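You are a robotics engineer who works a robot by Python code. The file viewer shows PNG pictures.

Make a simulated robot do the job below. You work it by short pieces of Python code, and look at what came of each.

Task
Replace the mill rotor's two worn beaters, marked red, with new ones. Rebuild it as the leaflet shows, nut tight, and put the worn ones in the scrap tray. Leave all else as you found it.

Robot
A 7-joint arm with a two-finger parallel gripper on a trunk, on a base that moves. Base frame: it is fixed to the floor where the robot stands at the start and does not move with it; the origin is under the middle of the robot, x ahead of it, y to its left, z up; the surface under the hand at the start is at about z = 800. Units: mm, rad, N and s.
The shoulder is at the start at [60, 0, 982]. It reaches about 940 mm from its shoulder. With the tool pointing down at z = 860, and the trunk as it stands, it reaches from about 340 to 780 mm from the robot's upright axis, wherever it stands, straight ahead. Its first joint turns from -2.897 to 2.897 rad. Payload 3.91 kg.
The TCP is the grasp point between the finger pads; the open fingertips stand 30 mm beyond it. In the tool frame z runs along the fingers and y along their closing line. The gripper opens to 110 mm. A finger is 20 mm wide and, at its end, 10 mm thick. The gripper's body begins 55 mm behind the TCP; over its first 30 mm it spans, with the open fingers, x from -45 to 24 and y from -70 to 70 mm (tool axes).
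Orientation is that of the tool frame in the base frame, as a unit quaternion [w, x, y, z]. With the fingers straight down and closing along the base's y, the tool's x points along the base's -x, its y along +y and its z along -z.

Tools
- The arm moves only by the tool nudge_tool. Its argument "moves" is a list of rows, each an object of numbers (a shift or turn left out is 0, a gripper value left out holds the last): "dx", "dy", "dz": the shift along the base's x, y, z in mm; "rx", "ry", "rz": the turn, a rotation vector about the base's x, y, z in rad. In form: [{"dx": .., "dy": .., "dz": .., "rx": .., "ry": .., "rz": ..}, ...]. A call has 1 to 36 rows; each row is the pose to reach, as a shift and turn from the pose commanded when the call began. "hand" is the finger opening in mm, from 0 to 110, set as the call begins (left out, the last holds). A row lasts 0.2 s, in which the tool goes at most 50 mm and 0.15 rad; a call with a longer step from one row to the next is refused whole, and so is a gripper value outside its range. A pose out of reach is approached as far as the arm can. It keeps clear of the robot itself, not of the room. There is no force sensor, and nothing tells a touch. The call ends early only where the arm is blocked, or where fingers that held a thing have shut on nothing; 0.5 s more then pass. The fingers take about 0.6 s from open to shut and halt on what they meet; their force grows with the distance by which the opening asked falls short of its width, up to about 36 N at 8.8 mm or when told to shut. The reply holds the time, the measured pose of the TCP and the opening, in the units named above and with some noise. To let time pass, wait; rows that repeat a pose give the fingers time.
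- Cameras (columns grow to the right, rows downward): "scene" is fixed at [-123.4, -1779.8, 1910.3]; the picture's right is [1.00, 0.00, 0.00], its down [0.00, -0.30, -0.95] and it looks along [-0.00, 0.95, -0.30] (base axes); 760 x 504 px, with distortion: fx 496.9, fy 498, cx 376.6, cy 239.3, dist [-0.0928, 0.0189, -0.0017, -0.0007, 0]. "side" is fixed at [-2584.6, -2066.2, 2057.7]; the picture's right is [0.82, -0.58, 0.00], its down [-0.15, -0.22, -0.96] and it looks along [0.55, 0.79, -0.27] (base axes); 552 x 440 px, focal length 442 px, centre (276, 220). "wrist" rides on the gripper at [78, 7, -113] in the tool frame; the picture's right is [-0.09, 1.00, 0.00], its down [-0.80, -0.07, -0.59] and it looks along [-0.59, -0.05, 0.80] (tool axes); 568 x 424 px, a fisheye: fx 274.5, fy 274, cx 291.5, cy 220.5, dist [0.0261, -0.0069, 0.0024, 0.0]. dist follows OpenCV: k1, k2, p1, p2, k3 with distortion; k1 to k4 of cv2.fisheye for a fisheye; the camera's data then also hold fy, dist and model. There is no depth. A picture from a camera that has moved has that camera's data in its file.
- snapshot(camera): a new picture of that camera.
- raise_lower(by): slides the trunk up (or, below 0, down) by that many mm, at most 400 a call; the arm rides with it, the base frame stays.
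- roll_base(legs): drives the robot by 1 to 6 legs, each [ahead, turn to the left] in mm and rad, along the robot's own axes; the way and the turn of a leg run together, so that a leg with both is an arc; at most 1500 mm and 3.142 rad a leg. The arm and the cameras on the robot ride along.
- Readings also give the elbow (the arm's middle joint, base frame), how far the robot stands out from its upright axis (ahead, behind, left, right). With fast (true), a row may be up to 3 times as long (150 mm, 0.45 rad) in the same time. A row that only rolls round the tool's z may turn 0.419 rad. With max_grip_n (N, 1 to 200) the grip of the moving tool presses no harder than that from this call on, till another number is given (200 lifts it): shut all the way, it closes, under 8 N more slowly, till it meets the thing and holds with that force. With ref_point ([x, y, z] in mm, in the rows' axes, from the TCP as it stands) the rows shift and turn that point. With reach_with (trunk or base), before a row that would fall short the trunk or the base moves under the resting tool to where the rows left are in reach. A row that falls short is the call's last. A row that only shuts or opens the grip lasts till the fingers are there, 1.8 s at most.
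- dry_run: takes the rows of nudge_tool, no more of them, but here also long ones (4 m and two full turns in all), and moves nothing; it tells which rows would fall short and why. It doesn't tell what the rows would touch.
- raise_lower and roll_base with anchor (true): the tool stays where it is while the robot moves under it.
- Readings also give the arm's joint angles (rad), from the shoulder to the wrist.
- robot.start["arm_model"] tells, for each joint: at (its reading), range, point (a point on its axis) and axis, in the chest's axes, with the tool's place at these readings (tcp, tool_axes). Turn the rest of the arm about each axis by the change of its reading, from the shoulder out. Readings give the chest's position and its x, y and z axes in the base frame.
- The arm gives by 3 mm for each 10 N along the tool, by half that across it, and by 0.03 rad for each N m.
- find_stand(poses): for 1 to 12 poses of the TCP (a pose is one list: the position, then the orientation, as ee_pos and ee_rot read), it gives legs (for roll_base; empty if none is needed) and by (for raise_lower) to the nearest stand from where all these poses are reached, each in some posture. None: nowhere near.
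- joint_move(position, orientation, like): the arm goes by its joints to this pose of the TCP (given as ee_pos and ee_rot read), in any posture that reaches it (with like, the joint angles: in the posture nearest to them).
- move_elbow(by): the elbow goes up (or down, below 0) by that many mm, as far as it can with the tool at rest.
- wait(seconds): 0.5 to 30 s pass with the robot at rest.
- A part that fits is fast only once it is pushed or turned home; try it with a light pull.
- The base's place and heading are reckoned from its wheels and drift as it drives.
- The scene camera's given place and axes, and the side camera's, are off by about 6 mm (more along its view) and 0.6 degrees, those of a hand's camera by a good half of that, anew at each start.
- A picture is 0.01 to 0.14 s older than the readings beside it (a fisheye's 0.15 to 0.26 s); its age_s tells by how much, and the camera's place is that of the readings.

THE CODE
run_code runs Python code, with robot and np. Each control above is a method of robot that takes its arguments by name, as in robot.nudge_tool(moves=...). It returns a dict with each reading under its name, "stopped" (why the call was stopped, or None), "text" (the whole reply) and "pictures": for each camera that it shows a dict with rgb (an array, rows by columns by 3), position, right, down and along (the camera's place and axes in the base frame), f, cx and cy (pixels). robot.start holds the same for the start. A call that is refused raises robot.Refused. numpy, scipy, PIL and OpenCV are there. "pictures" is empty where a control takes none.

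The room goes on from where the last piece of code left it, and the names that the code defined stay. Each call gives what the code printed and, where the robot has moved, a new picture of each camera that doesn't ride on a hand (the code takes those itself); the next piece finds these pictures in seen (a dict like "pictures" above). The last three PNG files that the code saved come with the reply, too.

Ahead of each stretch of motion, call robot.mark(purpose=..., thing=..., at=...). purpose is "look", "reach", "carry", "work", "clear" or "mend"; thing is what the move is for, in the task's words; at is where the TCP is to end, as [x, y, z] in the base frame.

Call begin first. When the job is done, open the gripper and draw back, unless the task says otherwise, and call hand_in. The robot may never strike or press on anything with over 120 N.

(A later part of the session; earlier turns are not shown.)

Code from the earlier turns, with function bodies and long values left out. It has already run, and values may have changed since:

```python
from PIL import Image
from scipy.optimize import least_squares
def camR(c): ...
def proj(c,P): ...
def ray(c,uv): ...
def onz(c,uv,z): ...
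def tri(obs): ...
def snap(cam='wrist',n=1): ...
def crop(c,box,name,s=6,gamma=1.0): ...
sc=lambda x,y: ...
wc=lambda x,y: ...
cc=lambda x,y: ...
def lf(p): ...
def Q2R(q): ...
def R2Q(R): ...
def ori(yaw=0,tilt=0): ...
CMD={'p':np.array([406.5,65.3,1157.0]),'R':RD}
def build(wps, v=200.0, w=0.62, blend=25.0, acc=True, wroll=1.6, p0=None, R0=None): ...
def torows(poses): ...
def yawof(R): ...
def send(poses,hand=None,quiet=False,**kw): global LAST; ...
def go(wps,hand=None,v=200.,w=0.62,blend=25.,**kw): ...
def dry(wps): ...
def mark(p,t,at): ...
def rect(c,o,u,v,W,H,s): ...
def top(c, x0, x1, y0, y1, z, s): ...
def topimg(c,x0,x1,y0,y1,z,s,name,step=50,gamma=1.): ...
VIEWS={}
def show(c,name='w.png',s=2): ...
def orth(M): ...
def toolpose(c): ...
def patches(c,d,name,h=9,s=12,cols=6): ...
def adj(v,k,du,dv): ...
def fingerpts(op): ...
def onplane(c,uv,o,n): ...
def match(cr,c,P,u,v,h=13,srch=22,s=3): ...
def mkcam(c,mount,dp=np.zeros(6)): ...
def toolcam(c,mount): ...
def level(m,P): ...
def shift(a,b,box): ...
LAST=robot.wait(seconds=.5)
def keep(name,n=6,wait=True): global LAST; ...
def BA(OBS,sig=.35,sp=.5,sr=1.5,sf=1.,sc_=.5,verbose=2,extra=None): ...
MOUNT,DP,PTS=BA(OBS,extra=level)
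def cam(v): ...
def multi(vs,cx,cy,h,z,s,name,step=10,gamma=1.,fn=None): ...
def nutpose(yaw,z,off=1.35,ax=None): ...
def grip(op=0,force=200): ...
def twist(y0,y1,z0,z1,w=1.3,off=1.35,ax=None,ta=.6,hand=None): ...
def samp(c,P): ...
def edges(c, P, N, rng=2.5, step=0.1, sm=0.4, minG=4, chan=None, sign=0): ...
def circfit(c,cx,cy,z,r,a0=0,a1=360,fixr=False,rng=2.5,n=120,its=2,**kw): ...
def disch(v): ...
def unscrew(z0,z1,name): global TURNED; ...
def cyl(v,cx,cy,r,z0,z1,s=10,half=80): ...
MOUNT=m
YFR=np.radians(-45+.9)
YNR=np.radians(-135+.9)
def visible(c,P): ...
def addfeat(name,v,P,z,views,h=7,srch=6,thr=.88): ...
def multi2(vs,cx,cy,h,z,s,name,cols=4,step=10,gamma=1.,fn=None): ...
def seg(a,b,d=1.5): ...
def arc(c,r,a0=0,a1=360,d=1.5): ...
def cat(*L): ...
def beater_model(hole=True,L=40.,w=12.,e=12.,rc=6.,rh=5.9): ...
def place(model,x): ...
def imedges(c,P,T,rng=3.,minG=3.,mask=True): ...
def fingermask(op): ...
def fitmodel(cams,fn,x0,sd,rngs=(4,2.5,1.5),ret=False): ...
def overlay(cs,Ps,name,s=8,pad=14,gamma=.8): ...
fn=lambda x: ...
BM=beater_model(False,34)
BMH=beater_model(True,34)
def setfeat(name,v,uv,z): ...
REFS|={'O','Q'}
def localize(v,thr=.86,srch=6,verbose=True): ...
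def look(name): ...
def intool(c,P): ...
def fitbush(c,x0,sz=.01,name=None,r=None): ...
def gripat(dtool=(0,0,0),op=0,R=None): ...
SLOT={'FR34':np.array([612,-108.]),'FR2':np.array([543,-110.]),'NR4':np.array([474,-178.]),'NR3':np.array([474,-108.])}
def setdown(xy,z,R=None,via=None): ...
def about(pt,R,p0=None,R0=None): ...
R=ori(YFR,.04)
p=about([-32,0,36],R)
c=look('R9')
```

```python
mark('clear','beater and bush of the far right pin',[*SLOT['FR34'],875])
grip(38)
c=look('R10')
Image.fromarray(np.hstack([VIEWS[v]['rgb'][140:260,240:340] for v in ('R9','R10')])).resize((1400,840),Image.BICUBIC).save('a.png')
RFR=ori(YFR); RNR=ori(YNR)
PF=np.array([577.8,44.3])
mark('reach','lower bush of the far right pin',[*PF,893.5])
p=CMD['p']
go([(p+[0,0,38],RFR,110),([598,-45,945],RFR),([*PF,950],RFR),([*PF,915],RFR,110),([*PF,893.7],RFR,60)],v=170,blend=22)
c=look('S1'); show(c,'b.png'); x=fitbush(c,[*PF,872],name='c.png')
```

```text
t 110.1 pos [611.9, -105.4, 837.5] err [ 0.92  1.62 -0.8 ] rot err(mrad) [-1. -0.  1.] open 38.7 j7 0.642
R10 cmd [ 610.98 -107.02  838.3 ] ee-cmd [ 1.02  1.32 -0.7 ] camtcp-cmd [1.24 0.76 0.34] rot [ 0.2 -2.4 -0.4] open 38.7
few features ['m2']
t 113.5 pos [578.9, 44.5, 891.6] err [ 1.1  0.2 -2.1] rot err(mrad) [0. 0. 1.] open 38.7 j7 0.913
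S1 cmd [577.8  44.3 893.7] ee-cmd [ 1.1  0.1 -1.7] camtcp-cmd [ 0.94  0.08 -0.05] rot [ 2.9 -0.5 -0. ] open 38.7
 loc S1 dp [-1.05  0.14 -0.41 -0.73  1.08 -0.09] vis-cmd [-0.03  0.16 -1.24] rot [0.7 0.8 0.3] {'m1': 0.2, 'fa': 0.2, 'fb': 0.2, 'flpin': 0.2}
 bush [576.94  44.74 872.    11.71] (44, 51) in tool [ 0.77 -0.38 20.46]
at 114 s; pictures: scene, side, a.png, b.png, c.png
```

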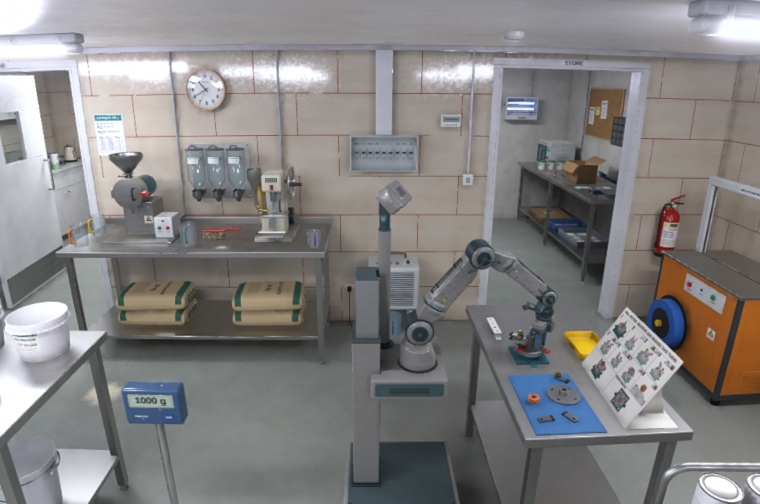

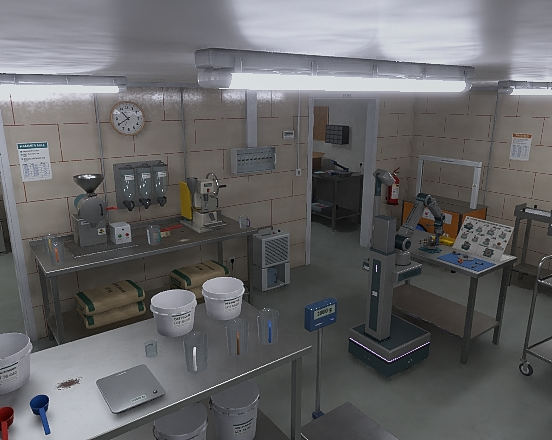

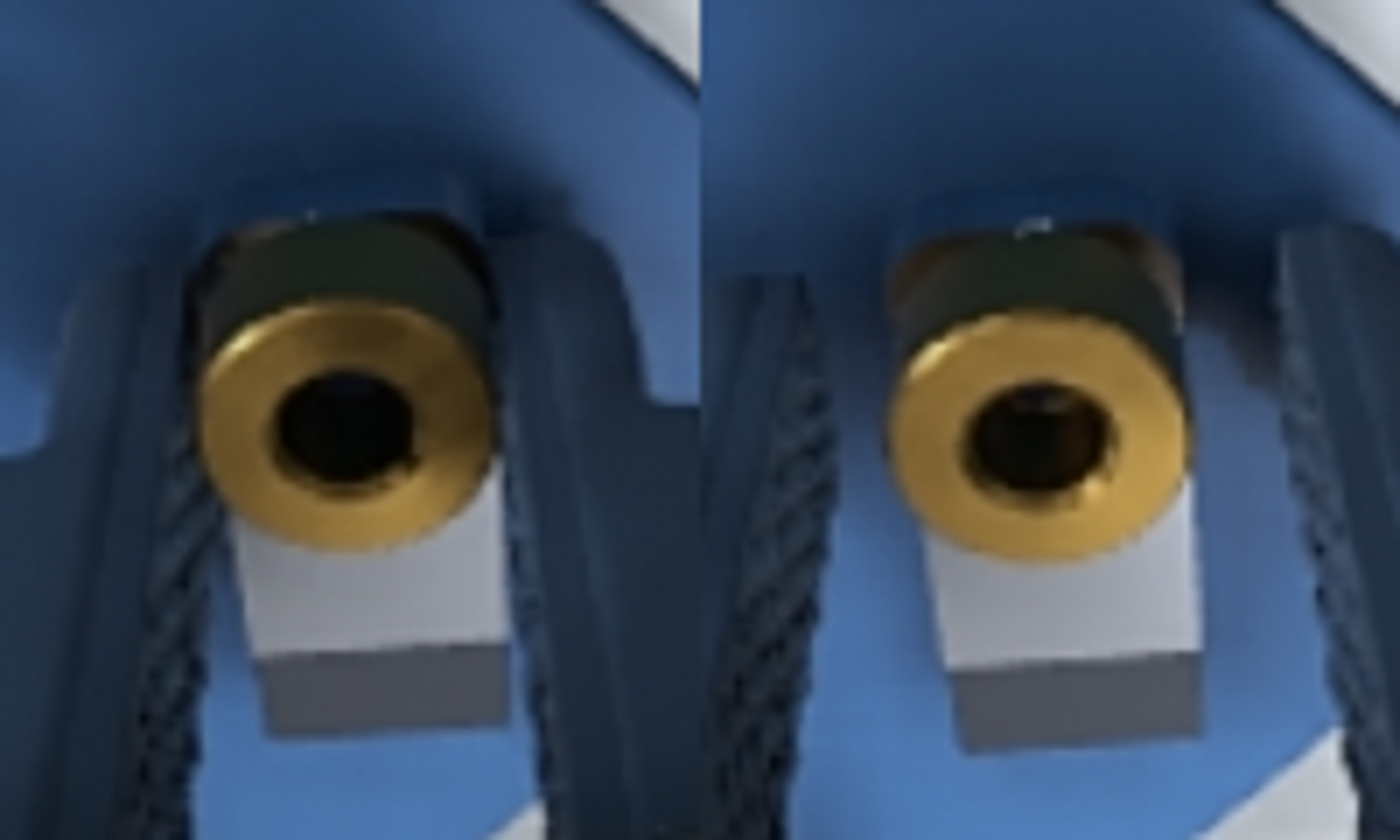

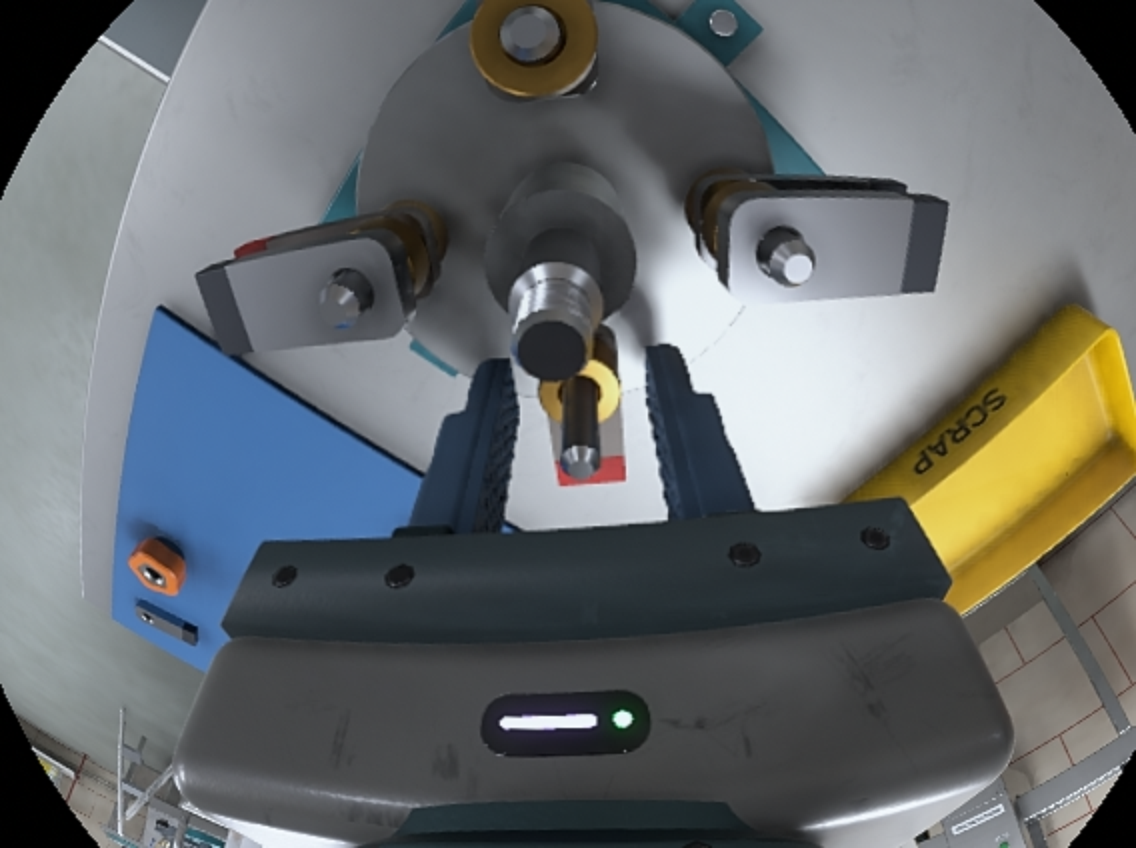

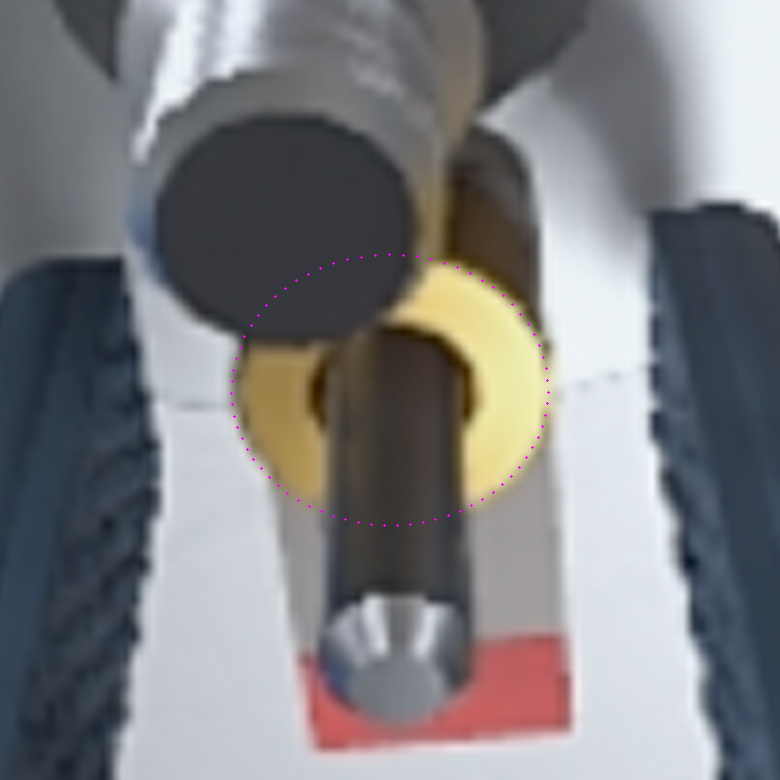

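```python
REFS|={'R1','S1'}
gripat((0,-.3,-.4))
c=look('S2'); x=fitbush(c,[577,44.7,872]); ZB2=c['tp'][2]
assert 22<LAST['opening']<25.5
mark('carry','lower bush of the far right pin',[*SLOT['FR2'],839])
p=CMD['p'].copy()
go([(p+[0,.7,8],None,35),(p+[0,.7,44],None,55),(p+[0,.7,58],None,80)])
c=look('S3'); crop(c,(230,110,350,260),'a.png',6)
```

```text
t 114.6 pos [578.9, 44.5, 892.0] err [ 1.31  0.42 -2.1 ] rot err(mrad) [0. 0. 1.] open 22.7 j7 0.913
S2 cmd [577.59  44.08 894.1 ] ee-cmd [ 1.31  0.42 -2.1 ] camtcp-cmd [ 1.25  0.38 -0.44] rot [ 2.8 -0.5 -0. ] open 22.7
 loc S2 dp [-1.09  0.09 -0.27 -0.6   0.93 -0.14] vis-cmd [ 0.18  0.42 -1.5 ] rot [0.8 0.7 0.3] {'m1': 0.1, 'fa': 0.1, 'fb': 0.1, 'flpin': 0.2}
 bush [576.92  44.73 872.    11.73] (23, 24) in tool [ 0.75 -0.44 20.6 ]
t 116.8 pos [577.6, 44.8, 950.7] err [ 0.01  0.02 -1.4 ] rot err(mrad) [ 2. -1.  1.] open 22.7 j7 0.901
S3 cmd [577.59  44.78 952.1 ] ee-cmd [ 1.51  0.62 -1.8 ] camtcp-cmd [ 2.04 -0.11 -1.25] rot [ 1.6 -1.  -1.2] open 22.7
 loc S3 dp [-1.11 -0.21  0.13  0.53  0.35  0.38] vis-cmd [ 0.66  0.03 -1.39] rot [ 1.4 -0.1  0.2] {'bs': 0.4, 'm1': 0.1, 'm2': 0.3, 'fa': 0.1, 'fb': 0.0, 'bs2': 0.5, 'flpin': 0.1}
at 117 s; pictures: scene, side, a.png
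```

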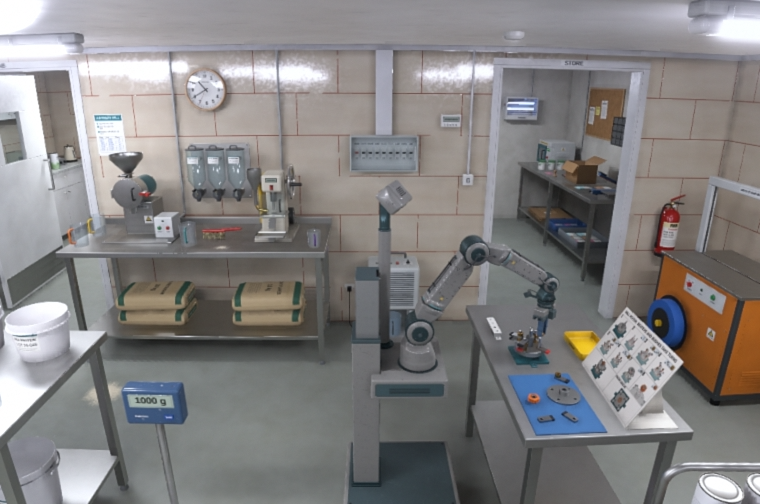

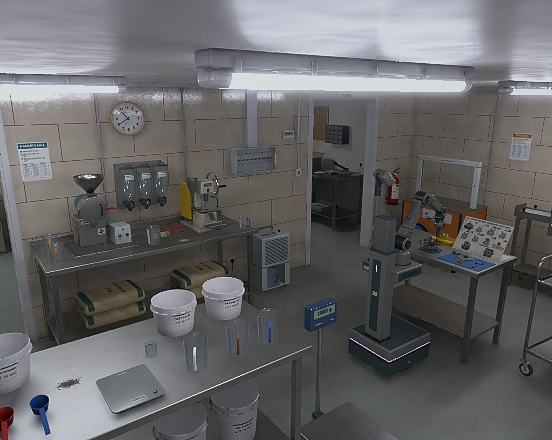

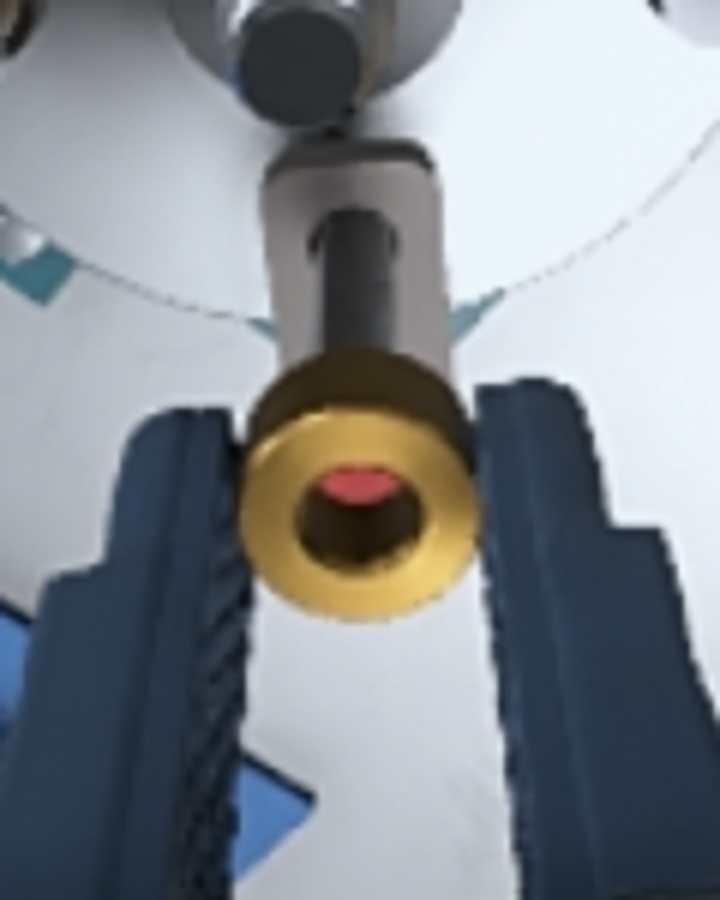

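```python
setdown(SLOT['FR2'],839.,via=np.array([565,-55,952.]))
c=look('S4'); show(c,'a.png')
```

```text
t 119.8 pos [543.5, -109.5, 838.9] err [ 0.5  0.5 -0.1] rot err(mrad) [0. 0. 1.] open 22.7 j7 0.593
S4 cmd [ 543. -110.  839.] ee-cmd [ 0.4  0.6 -0.1] camtcp-cmd [ 0.26  1.69 -0.14] rot [ 3.1 -0.8 -0.4] open 22.7
few features ['m1']
at 120 s; pictures: scene, side, a.png
```

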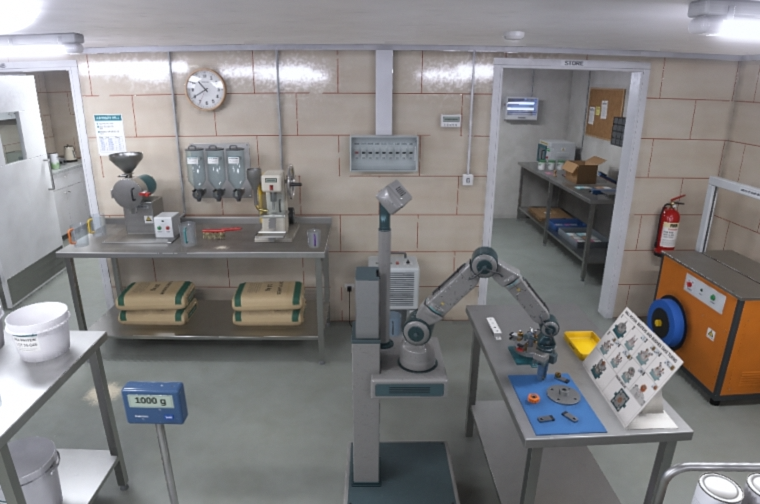

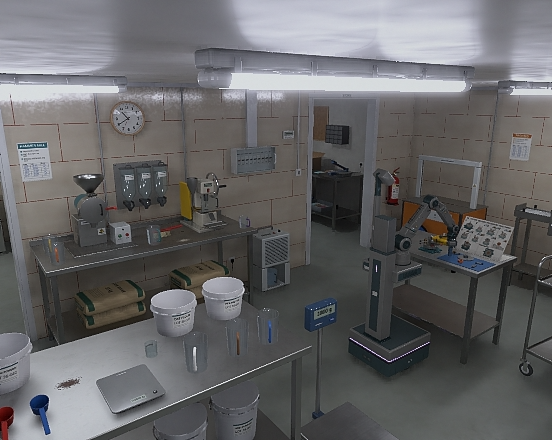

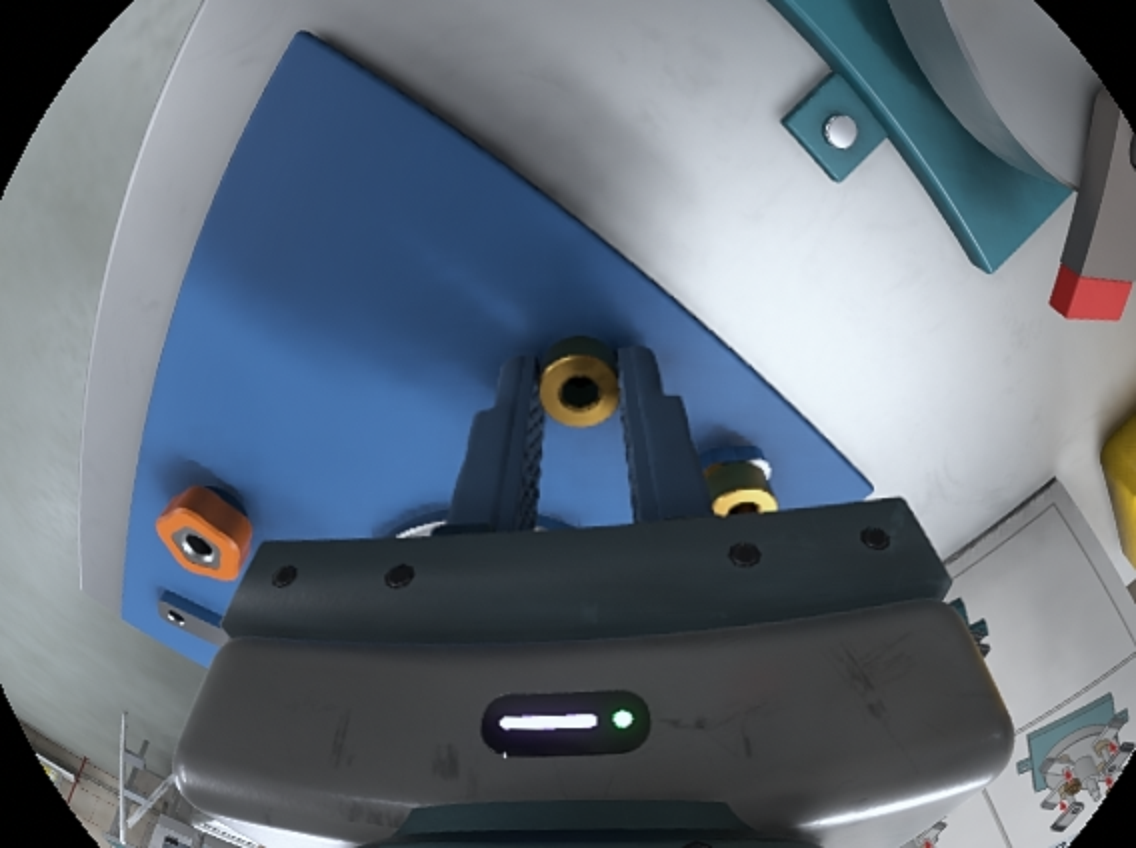

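```python
def manual(v,ob):
    ks=list(ob); P=np.array([PTS[k] for k in ks]); U=np.array([wc(*ob[k]) for k in ks])
    f=lambda x:np.r_[x[:3]/.7,x[3:]/1.5,((proj(mkcam(VIEWS[v],MOUNT,x),P)-U)/1.).ravel()]
    res=least_squares(f,np.zeros(6)); DP[v]=res.x; print(v,res.x,res.fun[6:])
manual('S4',dict(m1=(302,32),bs2=(841.5,131),m2=(874,491)))
fnb=lambda x:place(beater_model(False,x[5]),x[:5])
x,s,n=fitmodel([cam('S3'),cam('S4')],fnb,[577,45,858,-44,0,34],[1,1,2,3,3,1]); print(x,s,n); overlay([cam('S3'),cam('S4')],fnb(x)[0],'a.png')
x,s,n=fitmodel([cam('S1'),cam('R8')],fnb,[577,45,858,-44,0,34],[1,1,2,3,3,1]); print(x,s,n); overlay([cam('S1'),cam('R8')],fnb(x)[0],'b.png')
multi2(['A','B','Q','S3'],830,120,130,835,3,'c.png',cols=2,step=20)
```

```text
S4 [-0.62 -0.69 -0.57 -0.3   0.36  0.02] [-0.2  -0.53 -1.13  0.9  -0.16 -0.75]
[577.34  45.03 859.17 -44.57   3.69  33.85] [0.11 0.1  0.12 0.3  0.4  0.18] (107, 120)
[576.74  45.3  859.09 -43.6   -0.43  34.24] [0.33 0.31 0.7  0.21 1.26 0.44] (77, 93)
at 120 s; pictures: a.png, b.png, c.png
```

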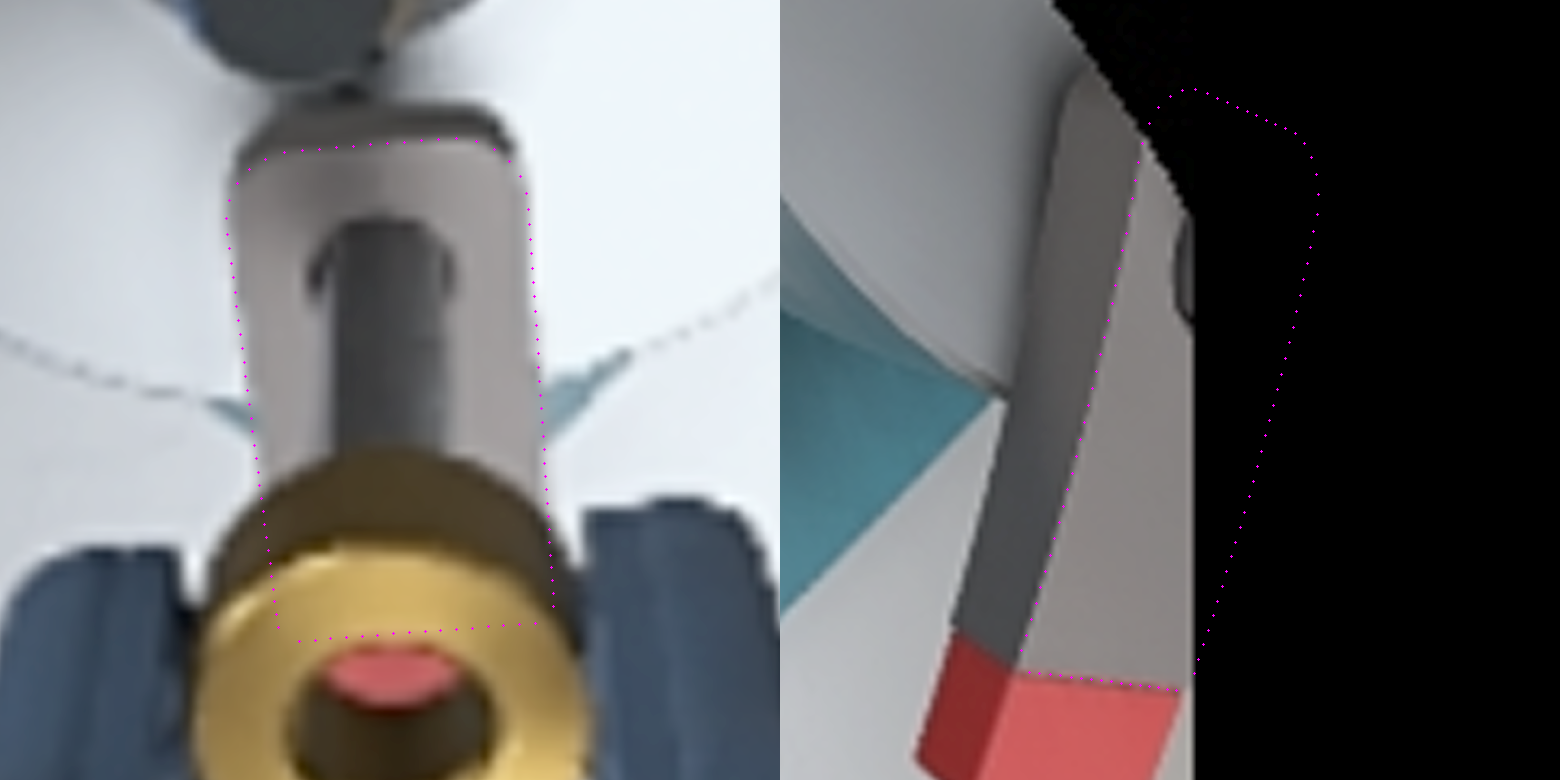

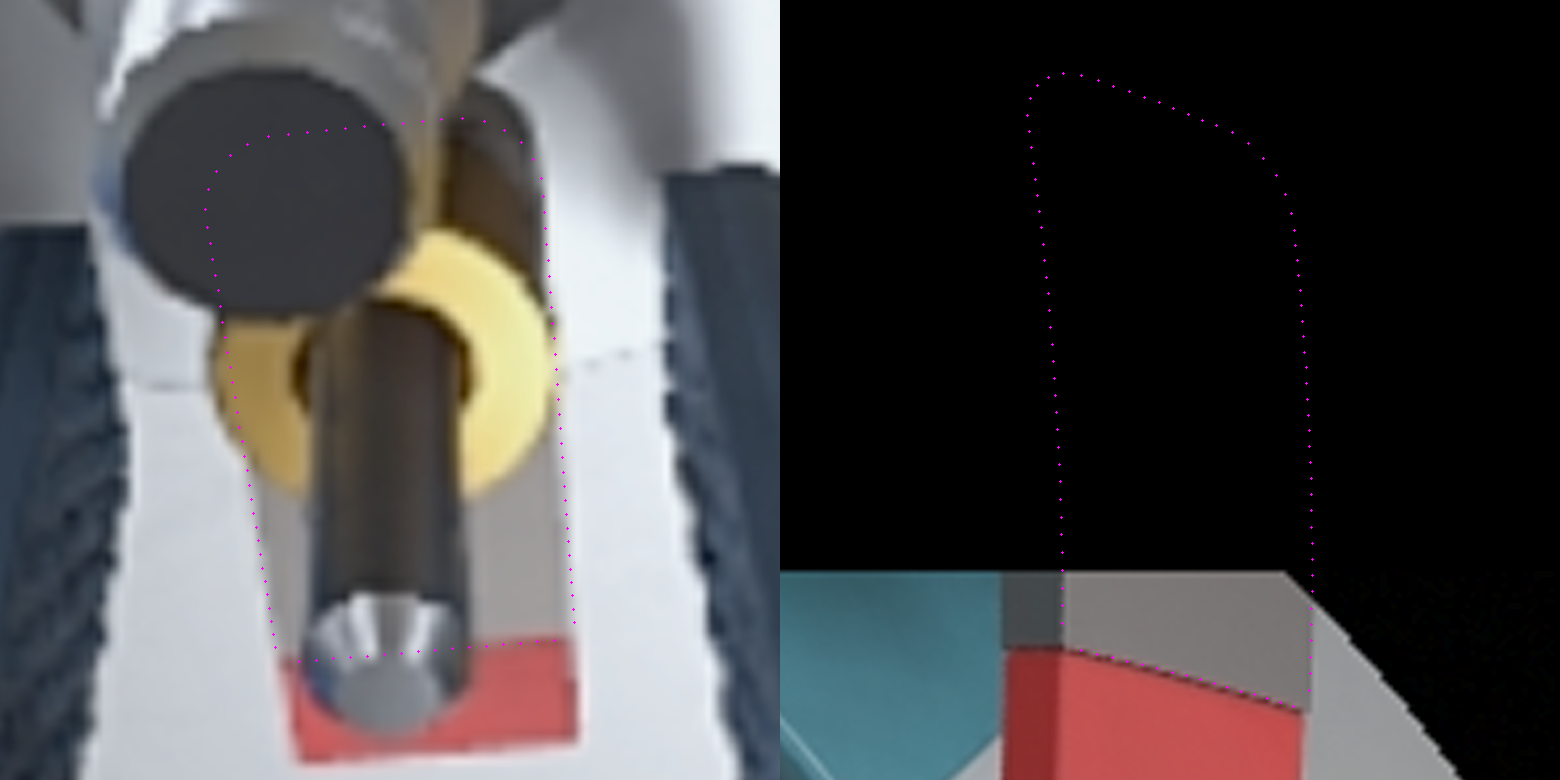

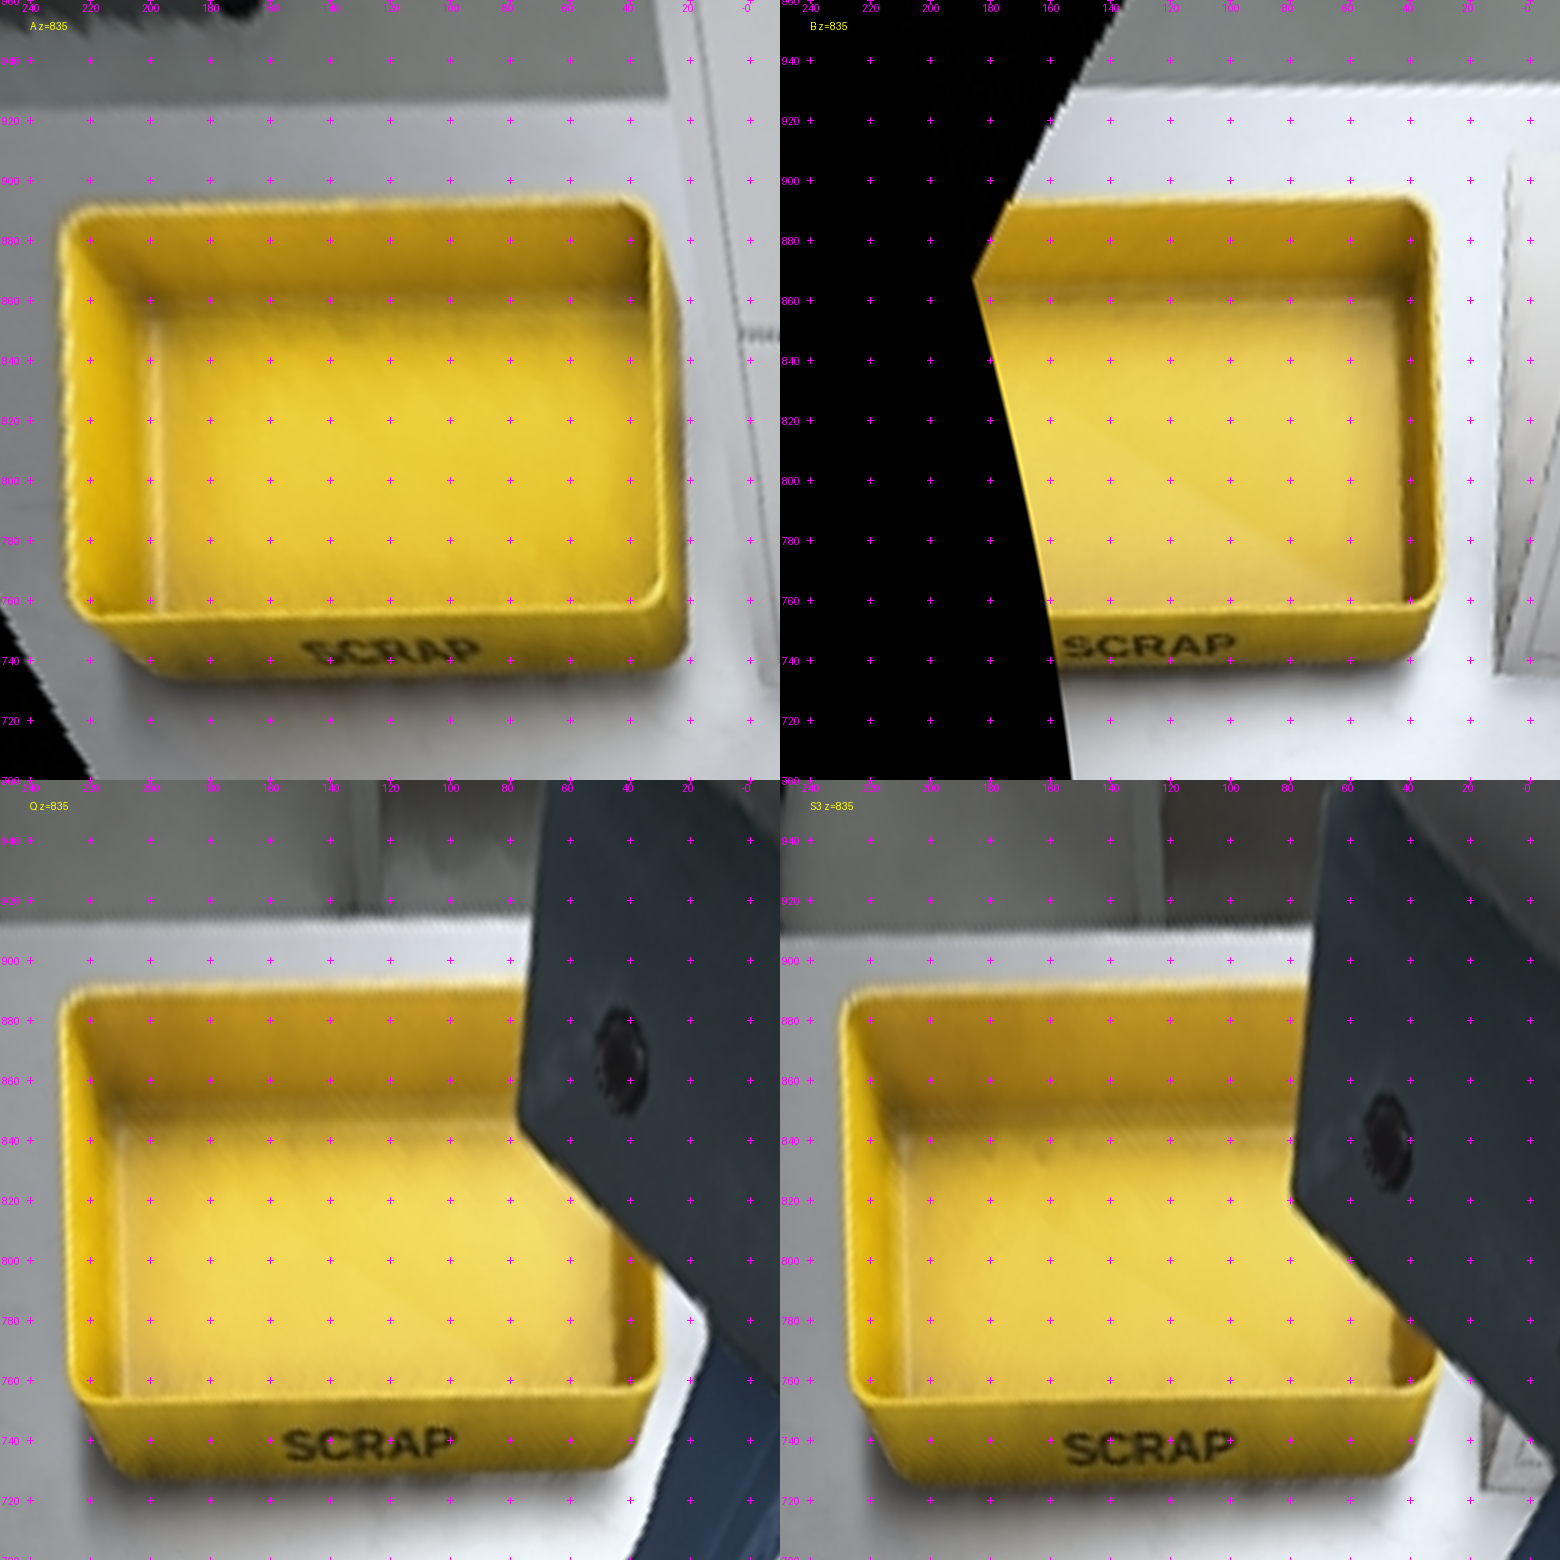

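```python
mark('clear','lower bush of the far right pin',[*SLOT['FR2'],870])
grip(38)
def udir(y): return np.array([np.cos(y),np.sin(y),0])
PF=np.array([577.3,44.9])
Rg=ori(YFR,-.05); pg=np.r_[PF,881.]+udir(YFR)*28.5
mark('reach','worn beater of the far right pin',pg)
p=CMD['p']
go([(p+[0,0,30],RFR,110),([575,-45,935],RFR),(pg+[0,0,58],Rg),(pg+[0,0,22],Rg,110),(pg,Rg,60)],v=170,blend=20)
c=look('T1'); show(c,'b.png')
def fitbeater(c,x0,sd=(2,2,.01,3,.01),name=None,model=None):
    M_=BM if model is None else model
    x,s,n=fitmodel(c if isinstance(c,list) else [c],lambda x:place(M_,x),x0,sd); c0=c[-1] if isinstance(c,list) else c
    if name: overlay(c if isinstance(c,list) else [c],place(BMH,x)[0],name,pad=25)
    d=c0['tR'].inv().apply(udir(np.radians(x[3])))
    print(' beater',x,n,'hole in tool',intool(c0,x[:3]),'yaw in tool deg',np.degrees(np.arctan2(d[1],-d[0])).round(2)); return x
x=fitbeater(c,[577.3,45,859.2,-44.3,3.5],name='a.png')
x=fitbeater([cam('S3'),cam('S4'),c],x,(2,2,2,3,3))
for t_ in (.1,.15,.2): dry([([700,100,950],ori(0)),([797,175,840],ori(.1,t_))])
```

```text
t 120.9 pos [543.4, -109.3, 838.8] err [ 0.4  0.7 -0.2] rot err(mrad) [0. 0. 1.] open 37.6 j7 0.593
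t 123.7 pos [597.6, 26.2, 880.9] err [-0.17  1.13 -0.1 ] rot err(mrad) [-4. -3. -1.] open 37.6 j7 0.834
T1 cmd [597.77  25.07 881.  ] ee-cmd [-0.37  1.13 -0.2 ] camtcp-cmd [-0.11 -0.6  -0.87] rot [-3.9 -3.9 -0.9] open 37.6
 loc T1 dp [-0.01 -0.36 -0.48  0.11 -0.55  0.4 ] vis-cmd [-0.27 -0.1  -1.02] rot [-3.9 -4.  -0.5] {'m1': 0.1, 'fa': 0.2, 'fb': 2.1}
 beater [577.05  44.89 859.2  -44.27   3.5 ] (81, 84) hole in tool [27.6   0.07 22.02] yaw in tool deg -0.14
 beater [577.09  44.96 859.4  -44.42   3.94] (188, 203) hole in tool [27.63  0.15 21.82] yaw in tool deg -0.29
would fall short: row 2 (row 2: the arm is stretched; short by 10.0 mm and 0.0 rad; no clear posture reaches the last pose from here; it does with the base 100.0 mm ahead and 0.0 to the left; it does with the tool turned by [0.401, -0.332, 0.035] rad about the base axes; with reach_with the robot looks for a place from which the rows are in reach)
every row is in reach
every row is in reach
at 124 s; pictures: scene, side, b.png, a.png
```

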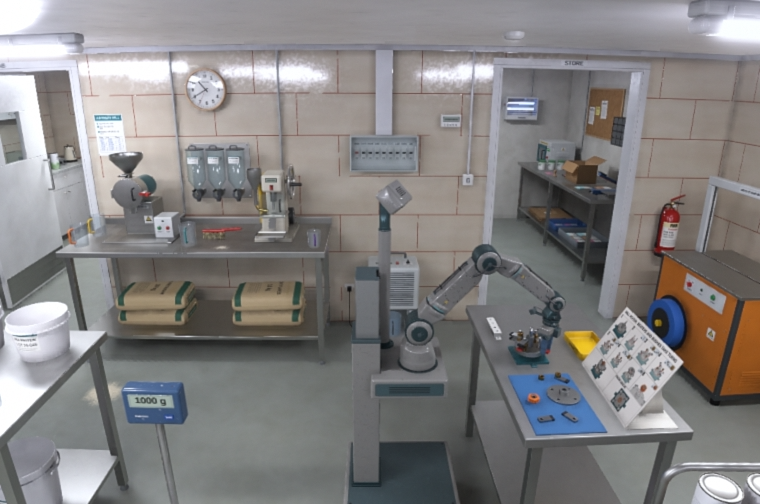

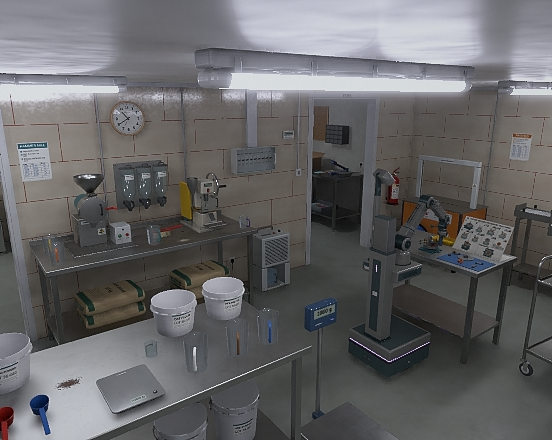

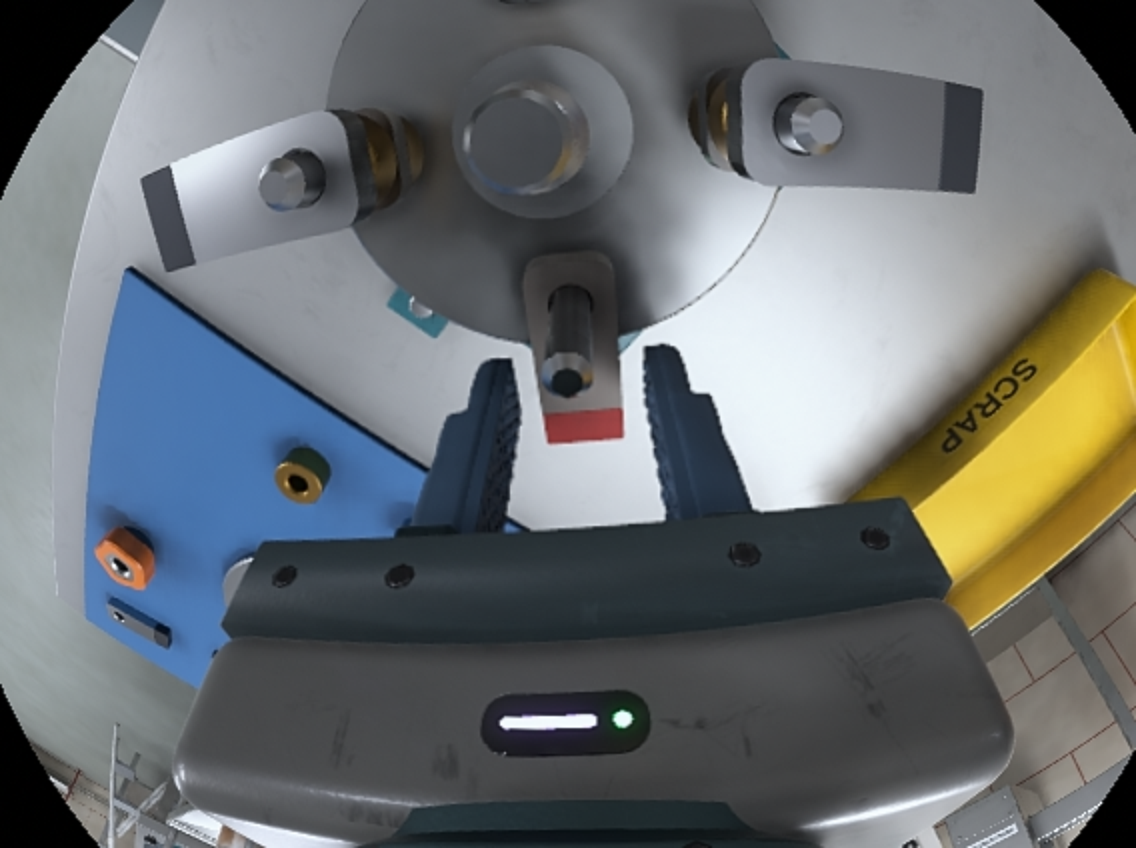

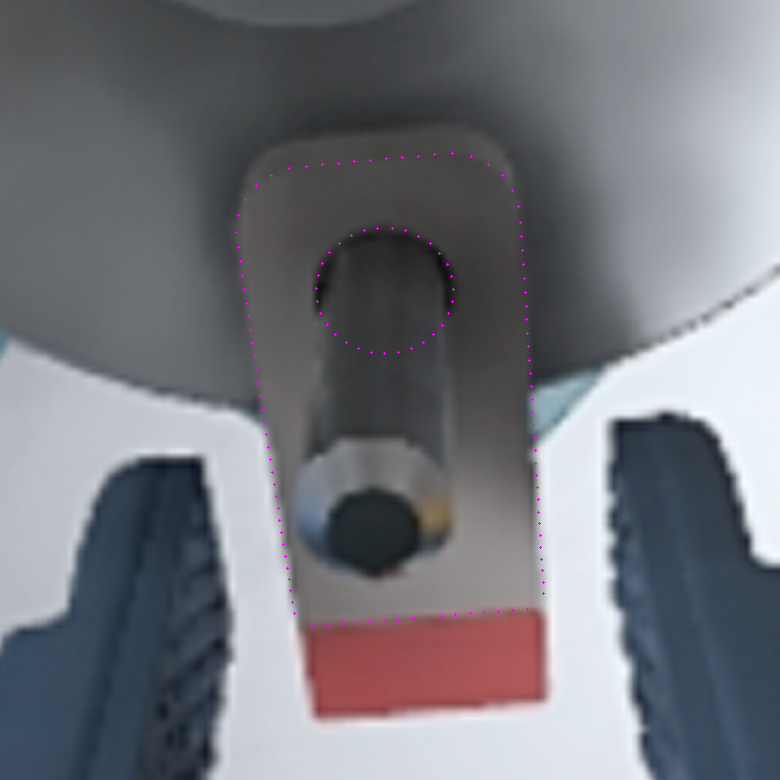

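```python
def pinmodel(x): return arc(x[:3],x[3],d=x[3]*.25)
P_,e=tri([(cam('T1'),wc(566.5,381.5)),(cam('S1'),wc(581,467))]); print(P_,e)
grip(0)
assert 22<LAST['opening']<25.5
mark('carry','worn beater of the far right pin',[808,170,842])
R=ori(YFR,.008); p=about([27.6,0,26],R)
go([(p+[0,0,2],R)],v=20,w=.15)
go([(p+[0,.4,22],R)],v=40)
c=look('T2'); crop(c,(230,110,350,260),'a.png',6)
x=fitbeater(c,[577.1,45,880.5,-44.3,0.5],name='b.png')
multi2(['S1','T1','T2'],577,45,15,903.5,14,'c.png',cols=3,step=5,gamma=.7)
```

```text
[575.52  46.96 908.73] [array([ 0.33, -0.05]), array([-0.27,  0.04])]
t 124.8 pos [597.5, 26.2, 880.8] err [-0.27  1.13 -0.2 ] rot err(mrad) [-4. -3. -1.] open 23.4 j7 0.834
t 125.9 pos [596.6, 26.8, 883.4] err [-0.11  0.71 -1.23] rot err(mrad) [-0.  2.  1.] open 23.4 j7 0.869
t 127.2 pos [595.7, 26.5, 905.1] err [-1.01  0.01  0.47] rot err(mrad) [0. 4. 1.] open 23.4 j7 0.866
T2 cmd [596.71  26.49 904.63] ee-cmd [-1.11 -0.09  0.27] camtcp-cmd [-0.08 -0.58 -0.9 ] rot [ 1.7  1.8 -0.1] open 23.4
 loc T2 dp [ 0.63  0.47 -0.53 -0.89 -0.19 -0.03] vis-cmd [-0.    0.11 -0.85] rot [0.1 2.5 0.4] {'m1': 0.2, 'm2': 0.4, 'fa': 0.2, 'fb': 2.0, 'flpin': 0.4}
 beater [577.43  45.33 880.5  -44.43   0.5 ] (50, 51) hole in tool [27.02  0.08 23.12] yaw in tool deg -0.36
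at 128 s; pictures: scene, side, a.png, b.png, c.png
```

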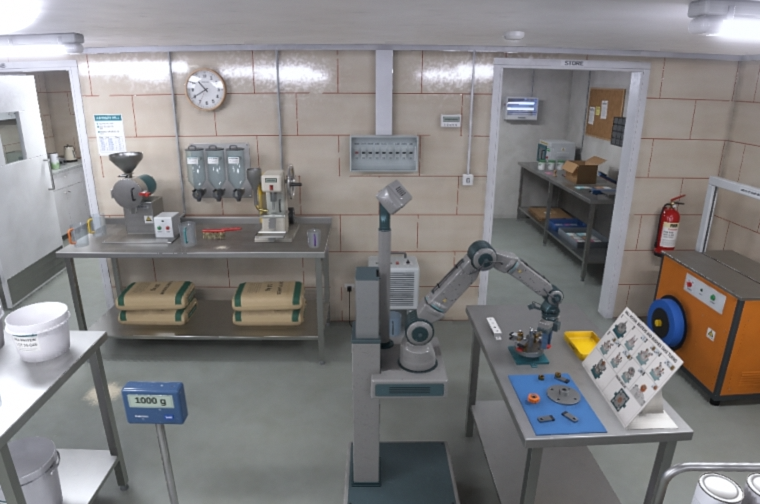

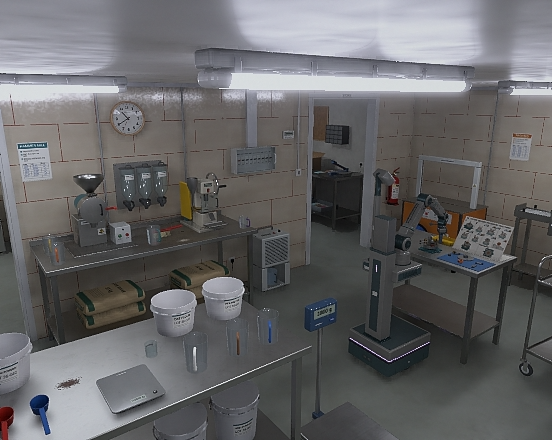

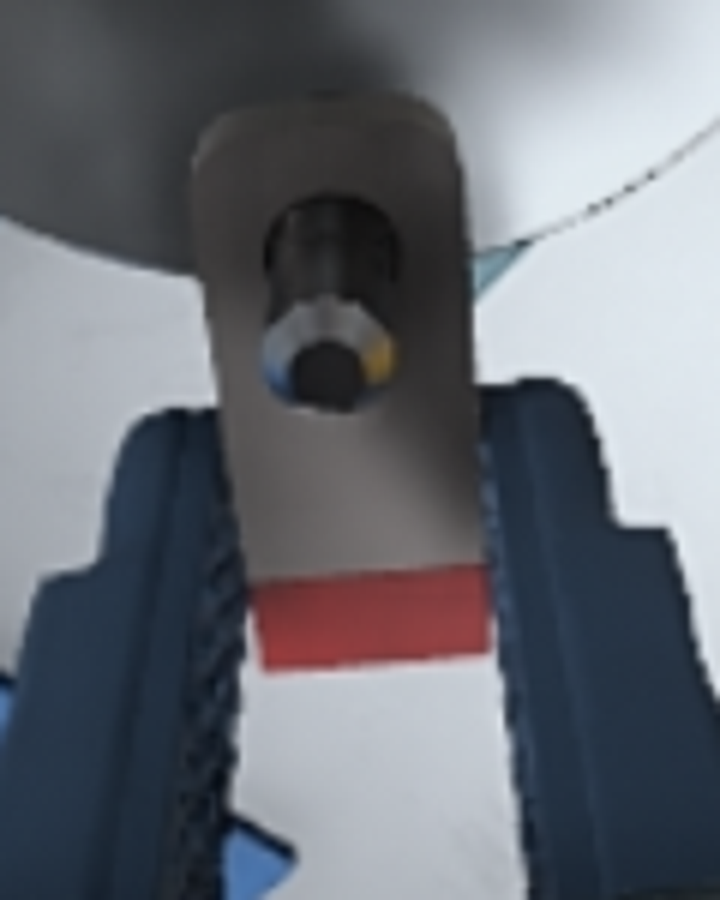

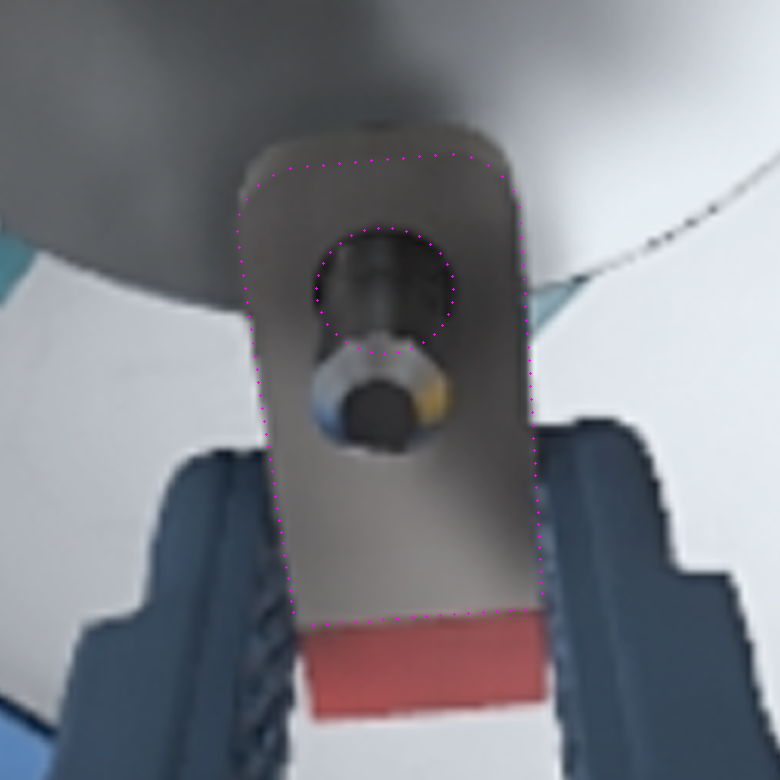

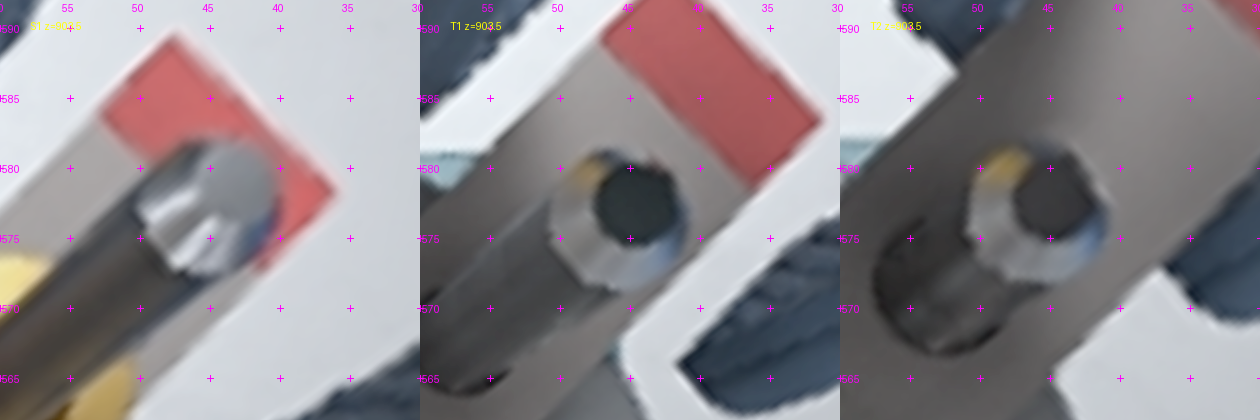

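```python
RT=ori(.1,.21); PT1=np.array([808,168,841.5])
p=CMD['p'].copy()
wps=[(p+[0,0,32],None,50),(p+[0,0,50],CMD['R'],90),([700,80,950],ori(-.3,.1)),(PT1+[-4,-3,55],RT),(PT1+[0,0,10],RT,100),(PT1,RT,35)]
r=robot.dry_run(moves=torows([(np.array(w_[0],float),w_[1] if w_[1] is not None else CMD['R']) for w_ in wps])); print(r['text'])
assert 'every row' in r['text']
go(wps,v=170,blend=15)
c=look('T3'); show(c,'a.png'); print(LAST['text'])
```

```text
every row is in reach
t 131.7 pos [807.9, 168.2, 839.9] err [-0.1  0.2 -1.6] rot err(mrad) [ 2.  3. -3.] open 23.4 j7 0.192
T3 cmd [808.  168.  841.5] ee-cmd [ 0.   0.1 -1.6] camtcp-cmd [ 0.11 -2.4  -1.4 ] rot [-0.1  2.9 -2.2] open 23.4
few features []
time: 132.2
ee_pos: [808.0, 168.1, 839.9]
ee_rot: [0.103, -0.048, 0.993, 0.006]
opening: 23.4
joint angles: [-0.178, 1.262, 0.215, 0.487, -0.246, 1.197, 0.192]
elbow: [426.3, 73.7, 1063.0]
trunk travel left (down, up): [-427.0, 183.0]
robot x, y, heading: [-3.5, -1.2, 0.005]
stands out: [841.0, 250.0, 258.0, 258.0]
chest position: [-0.1, -0.4, 983.3]
chest axes: [[1.0, 0.0, -0.0001], [0.0, 1.0, -0.0001], [0.0001, 0.0001, 1.0]]
at 132 s; pictures: scene, side, a.png
```

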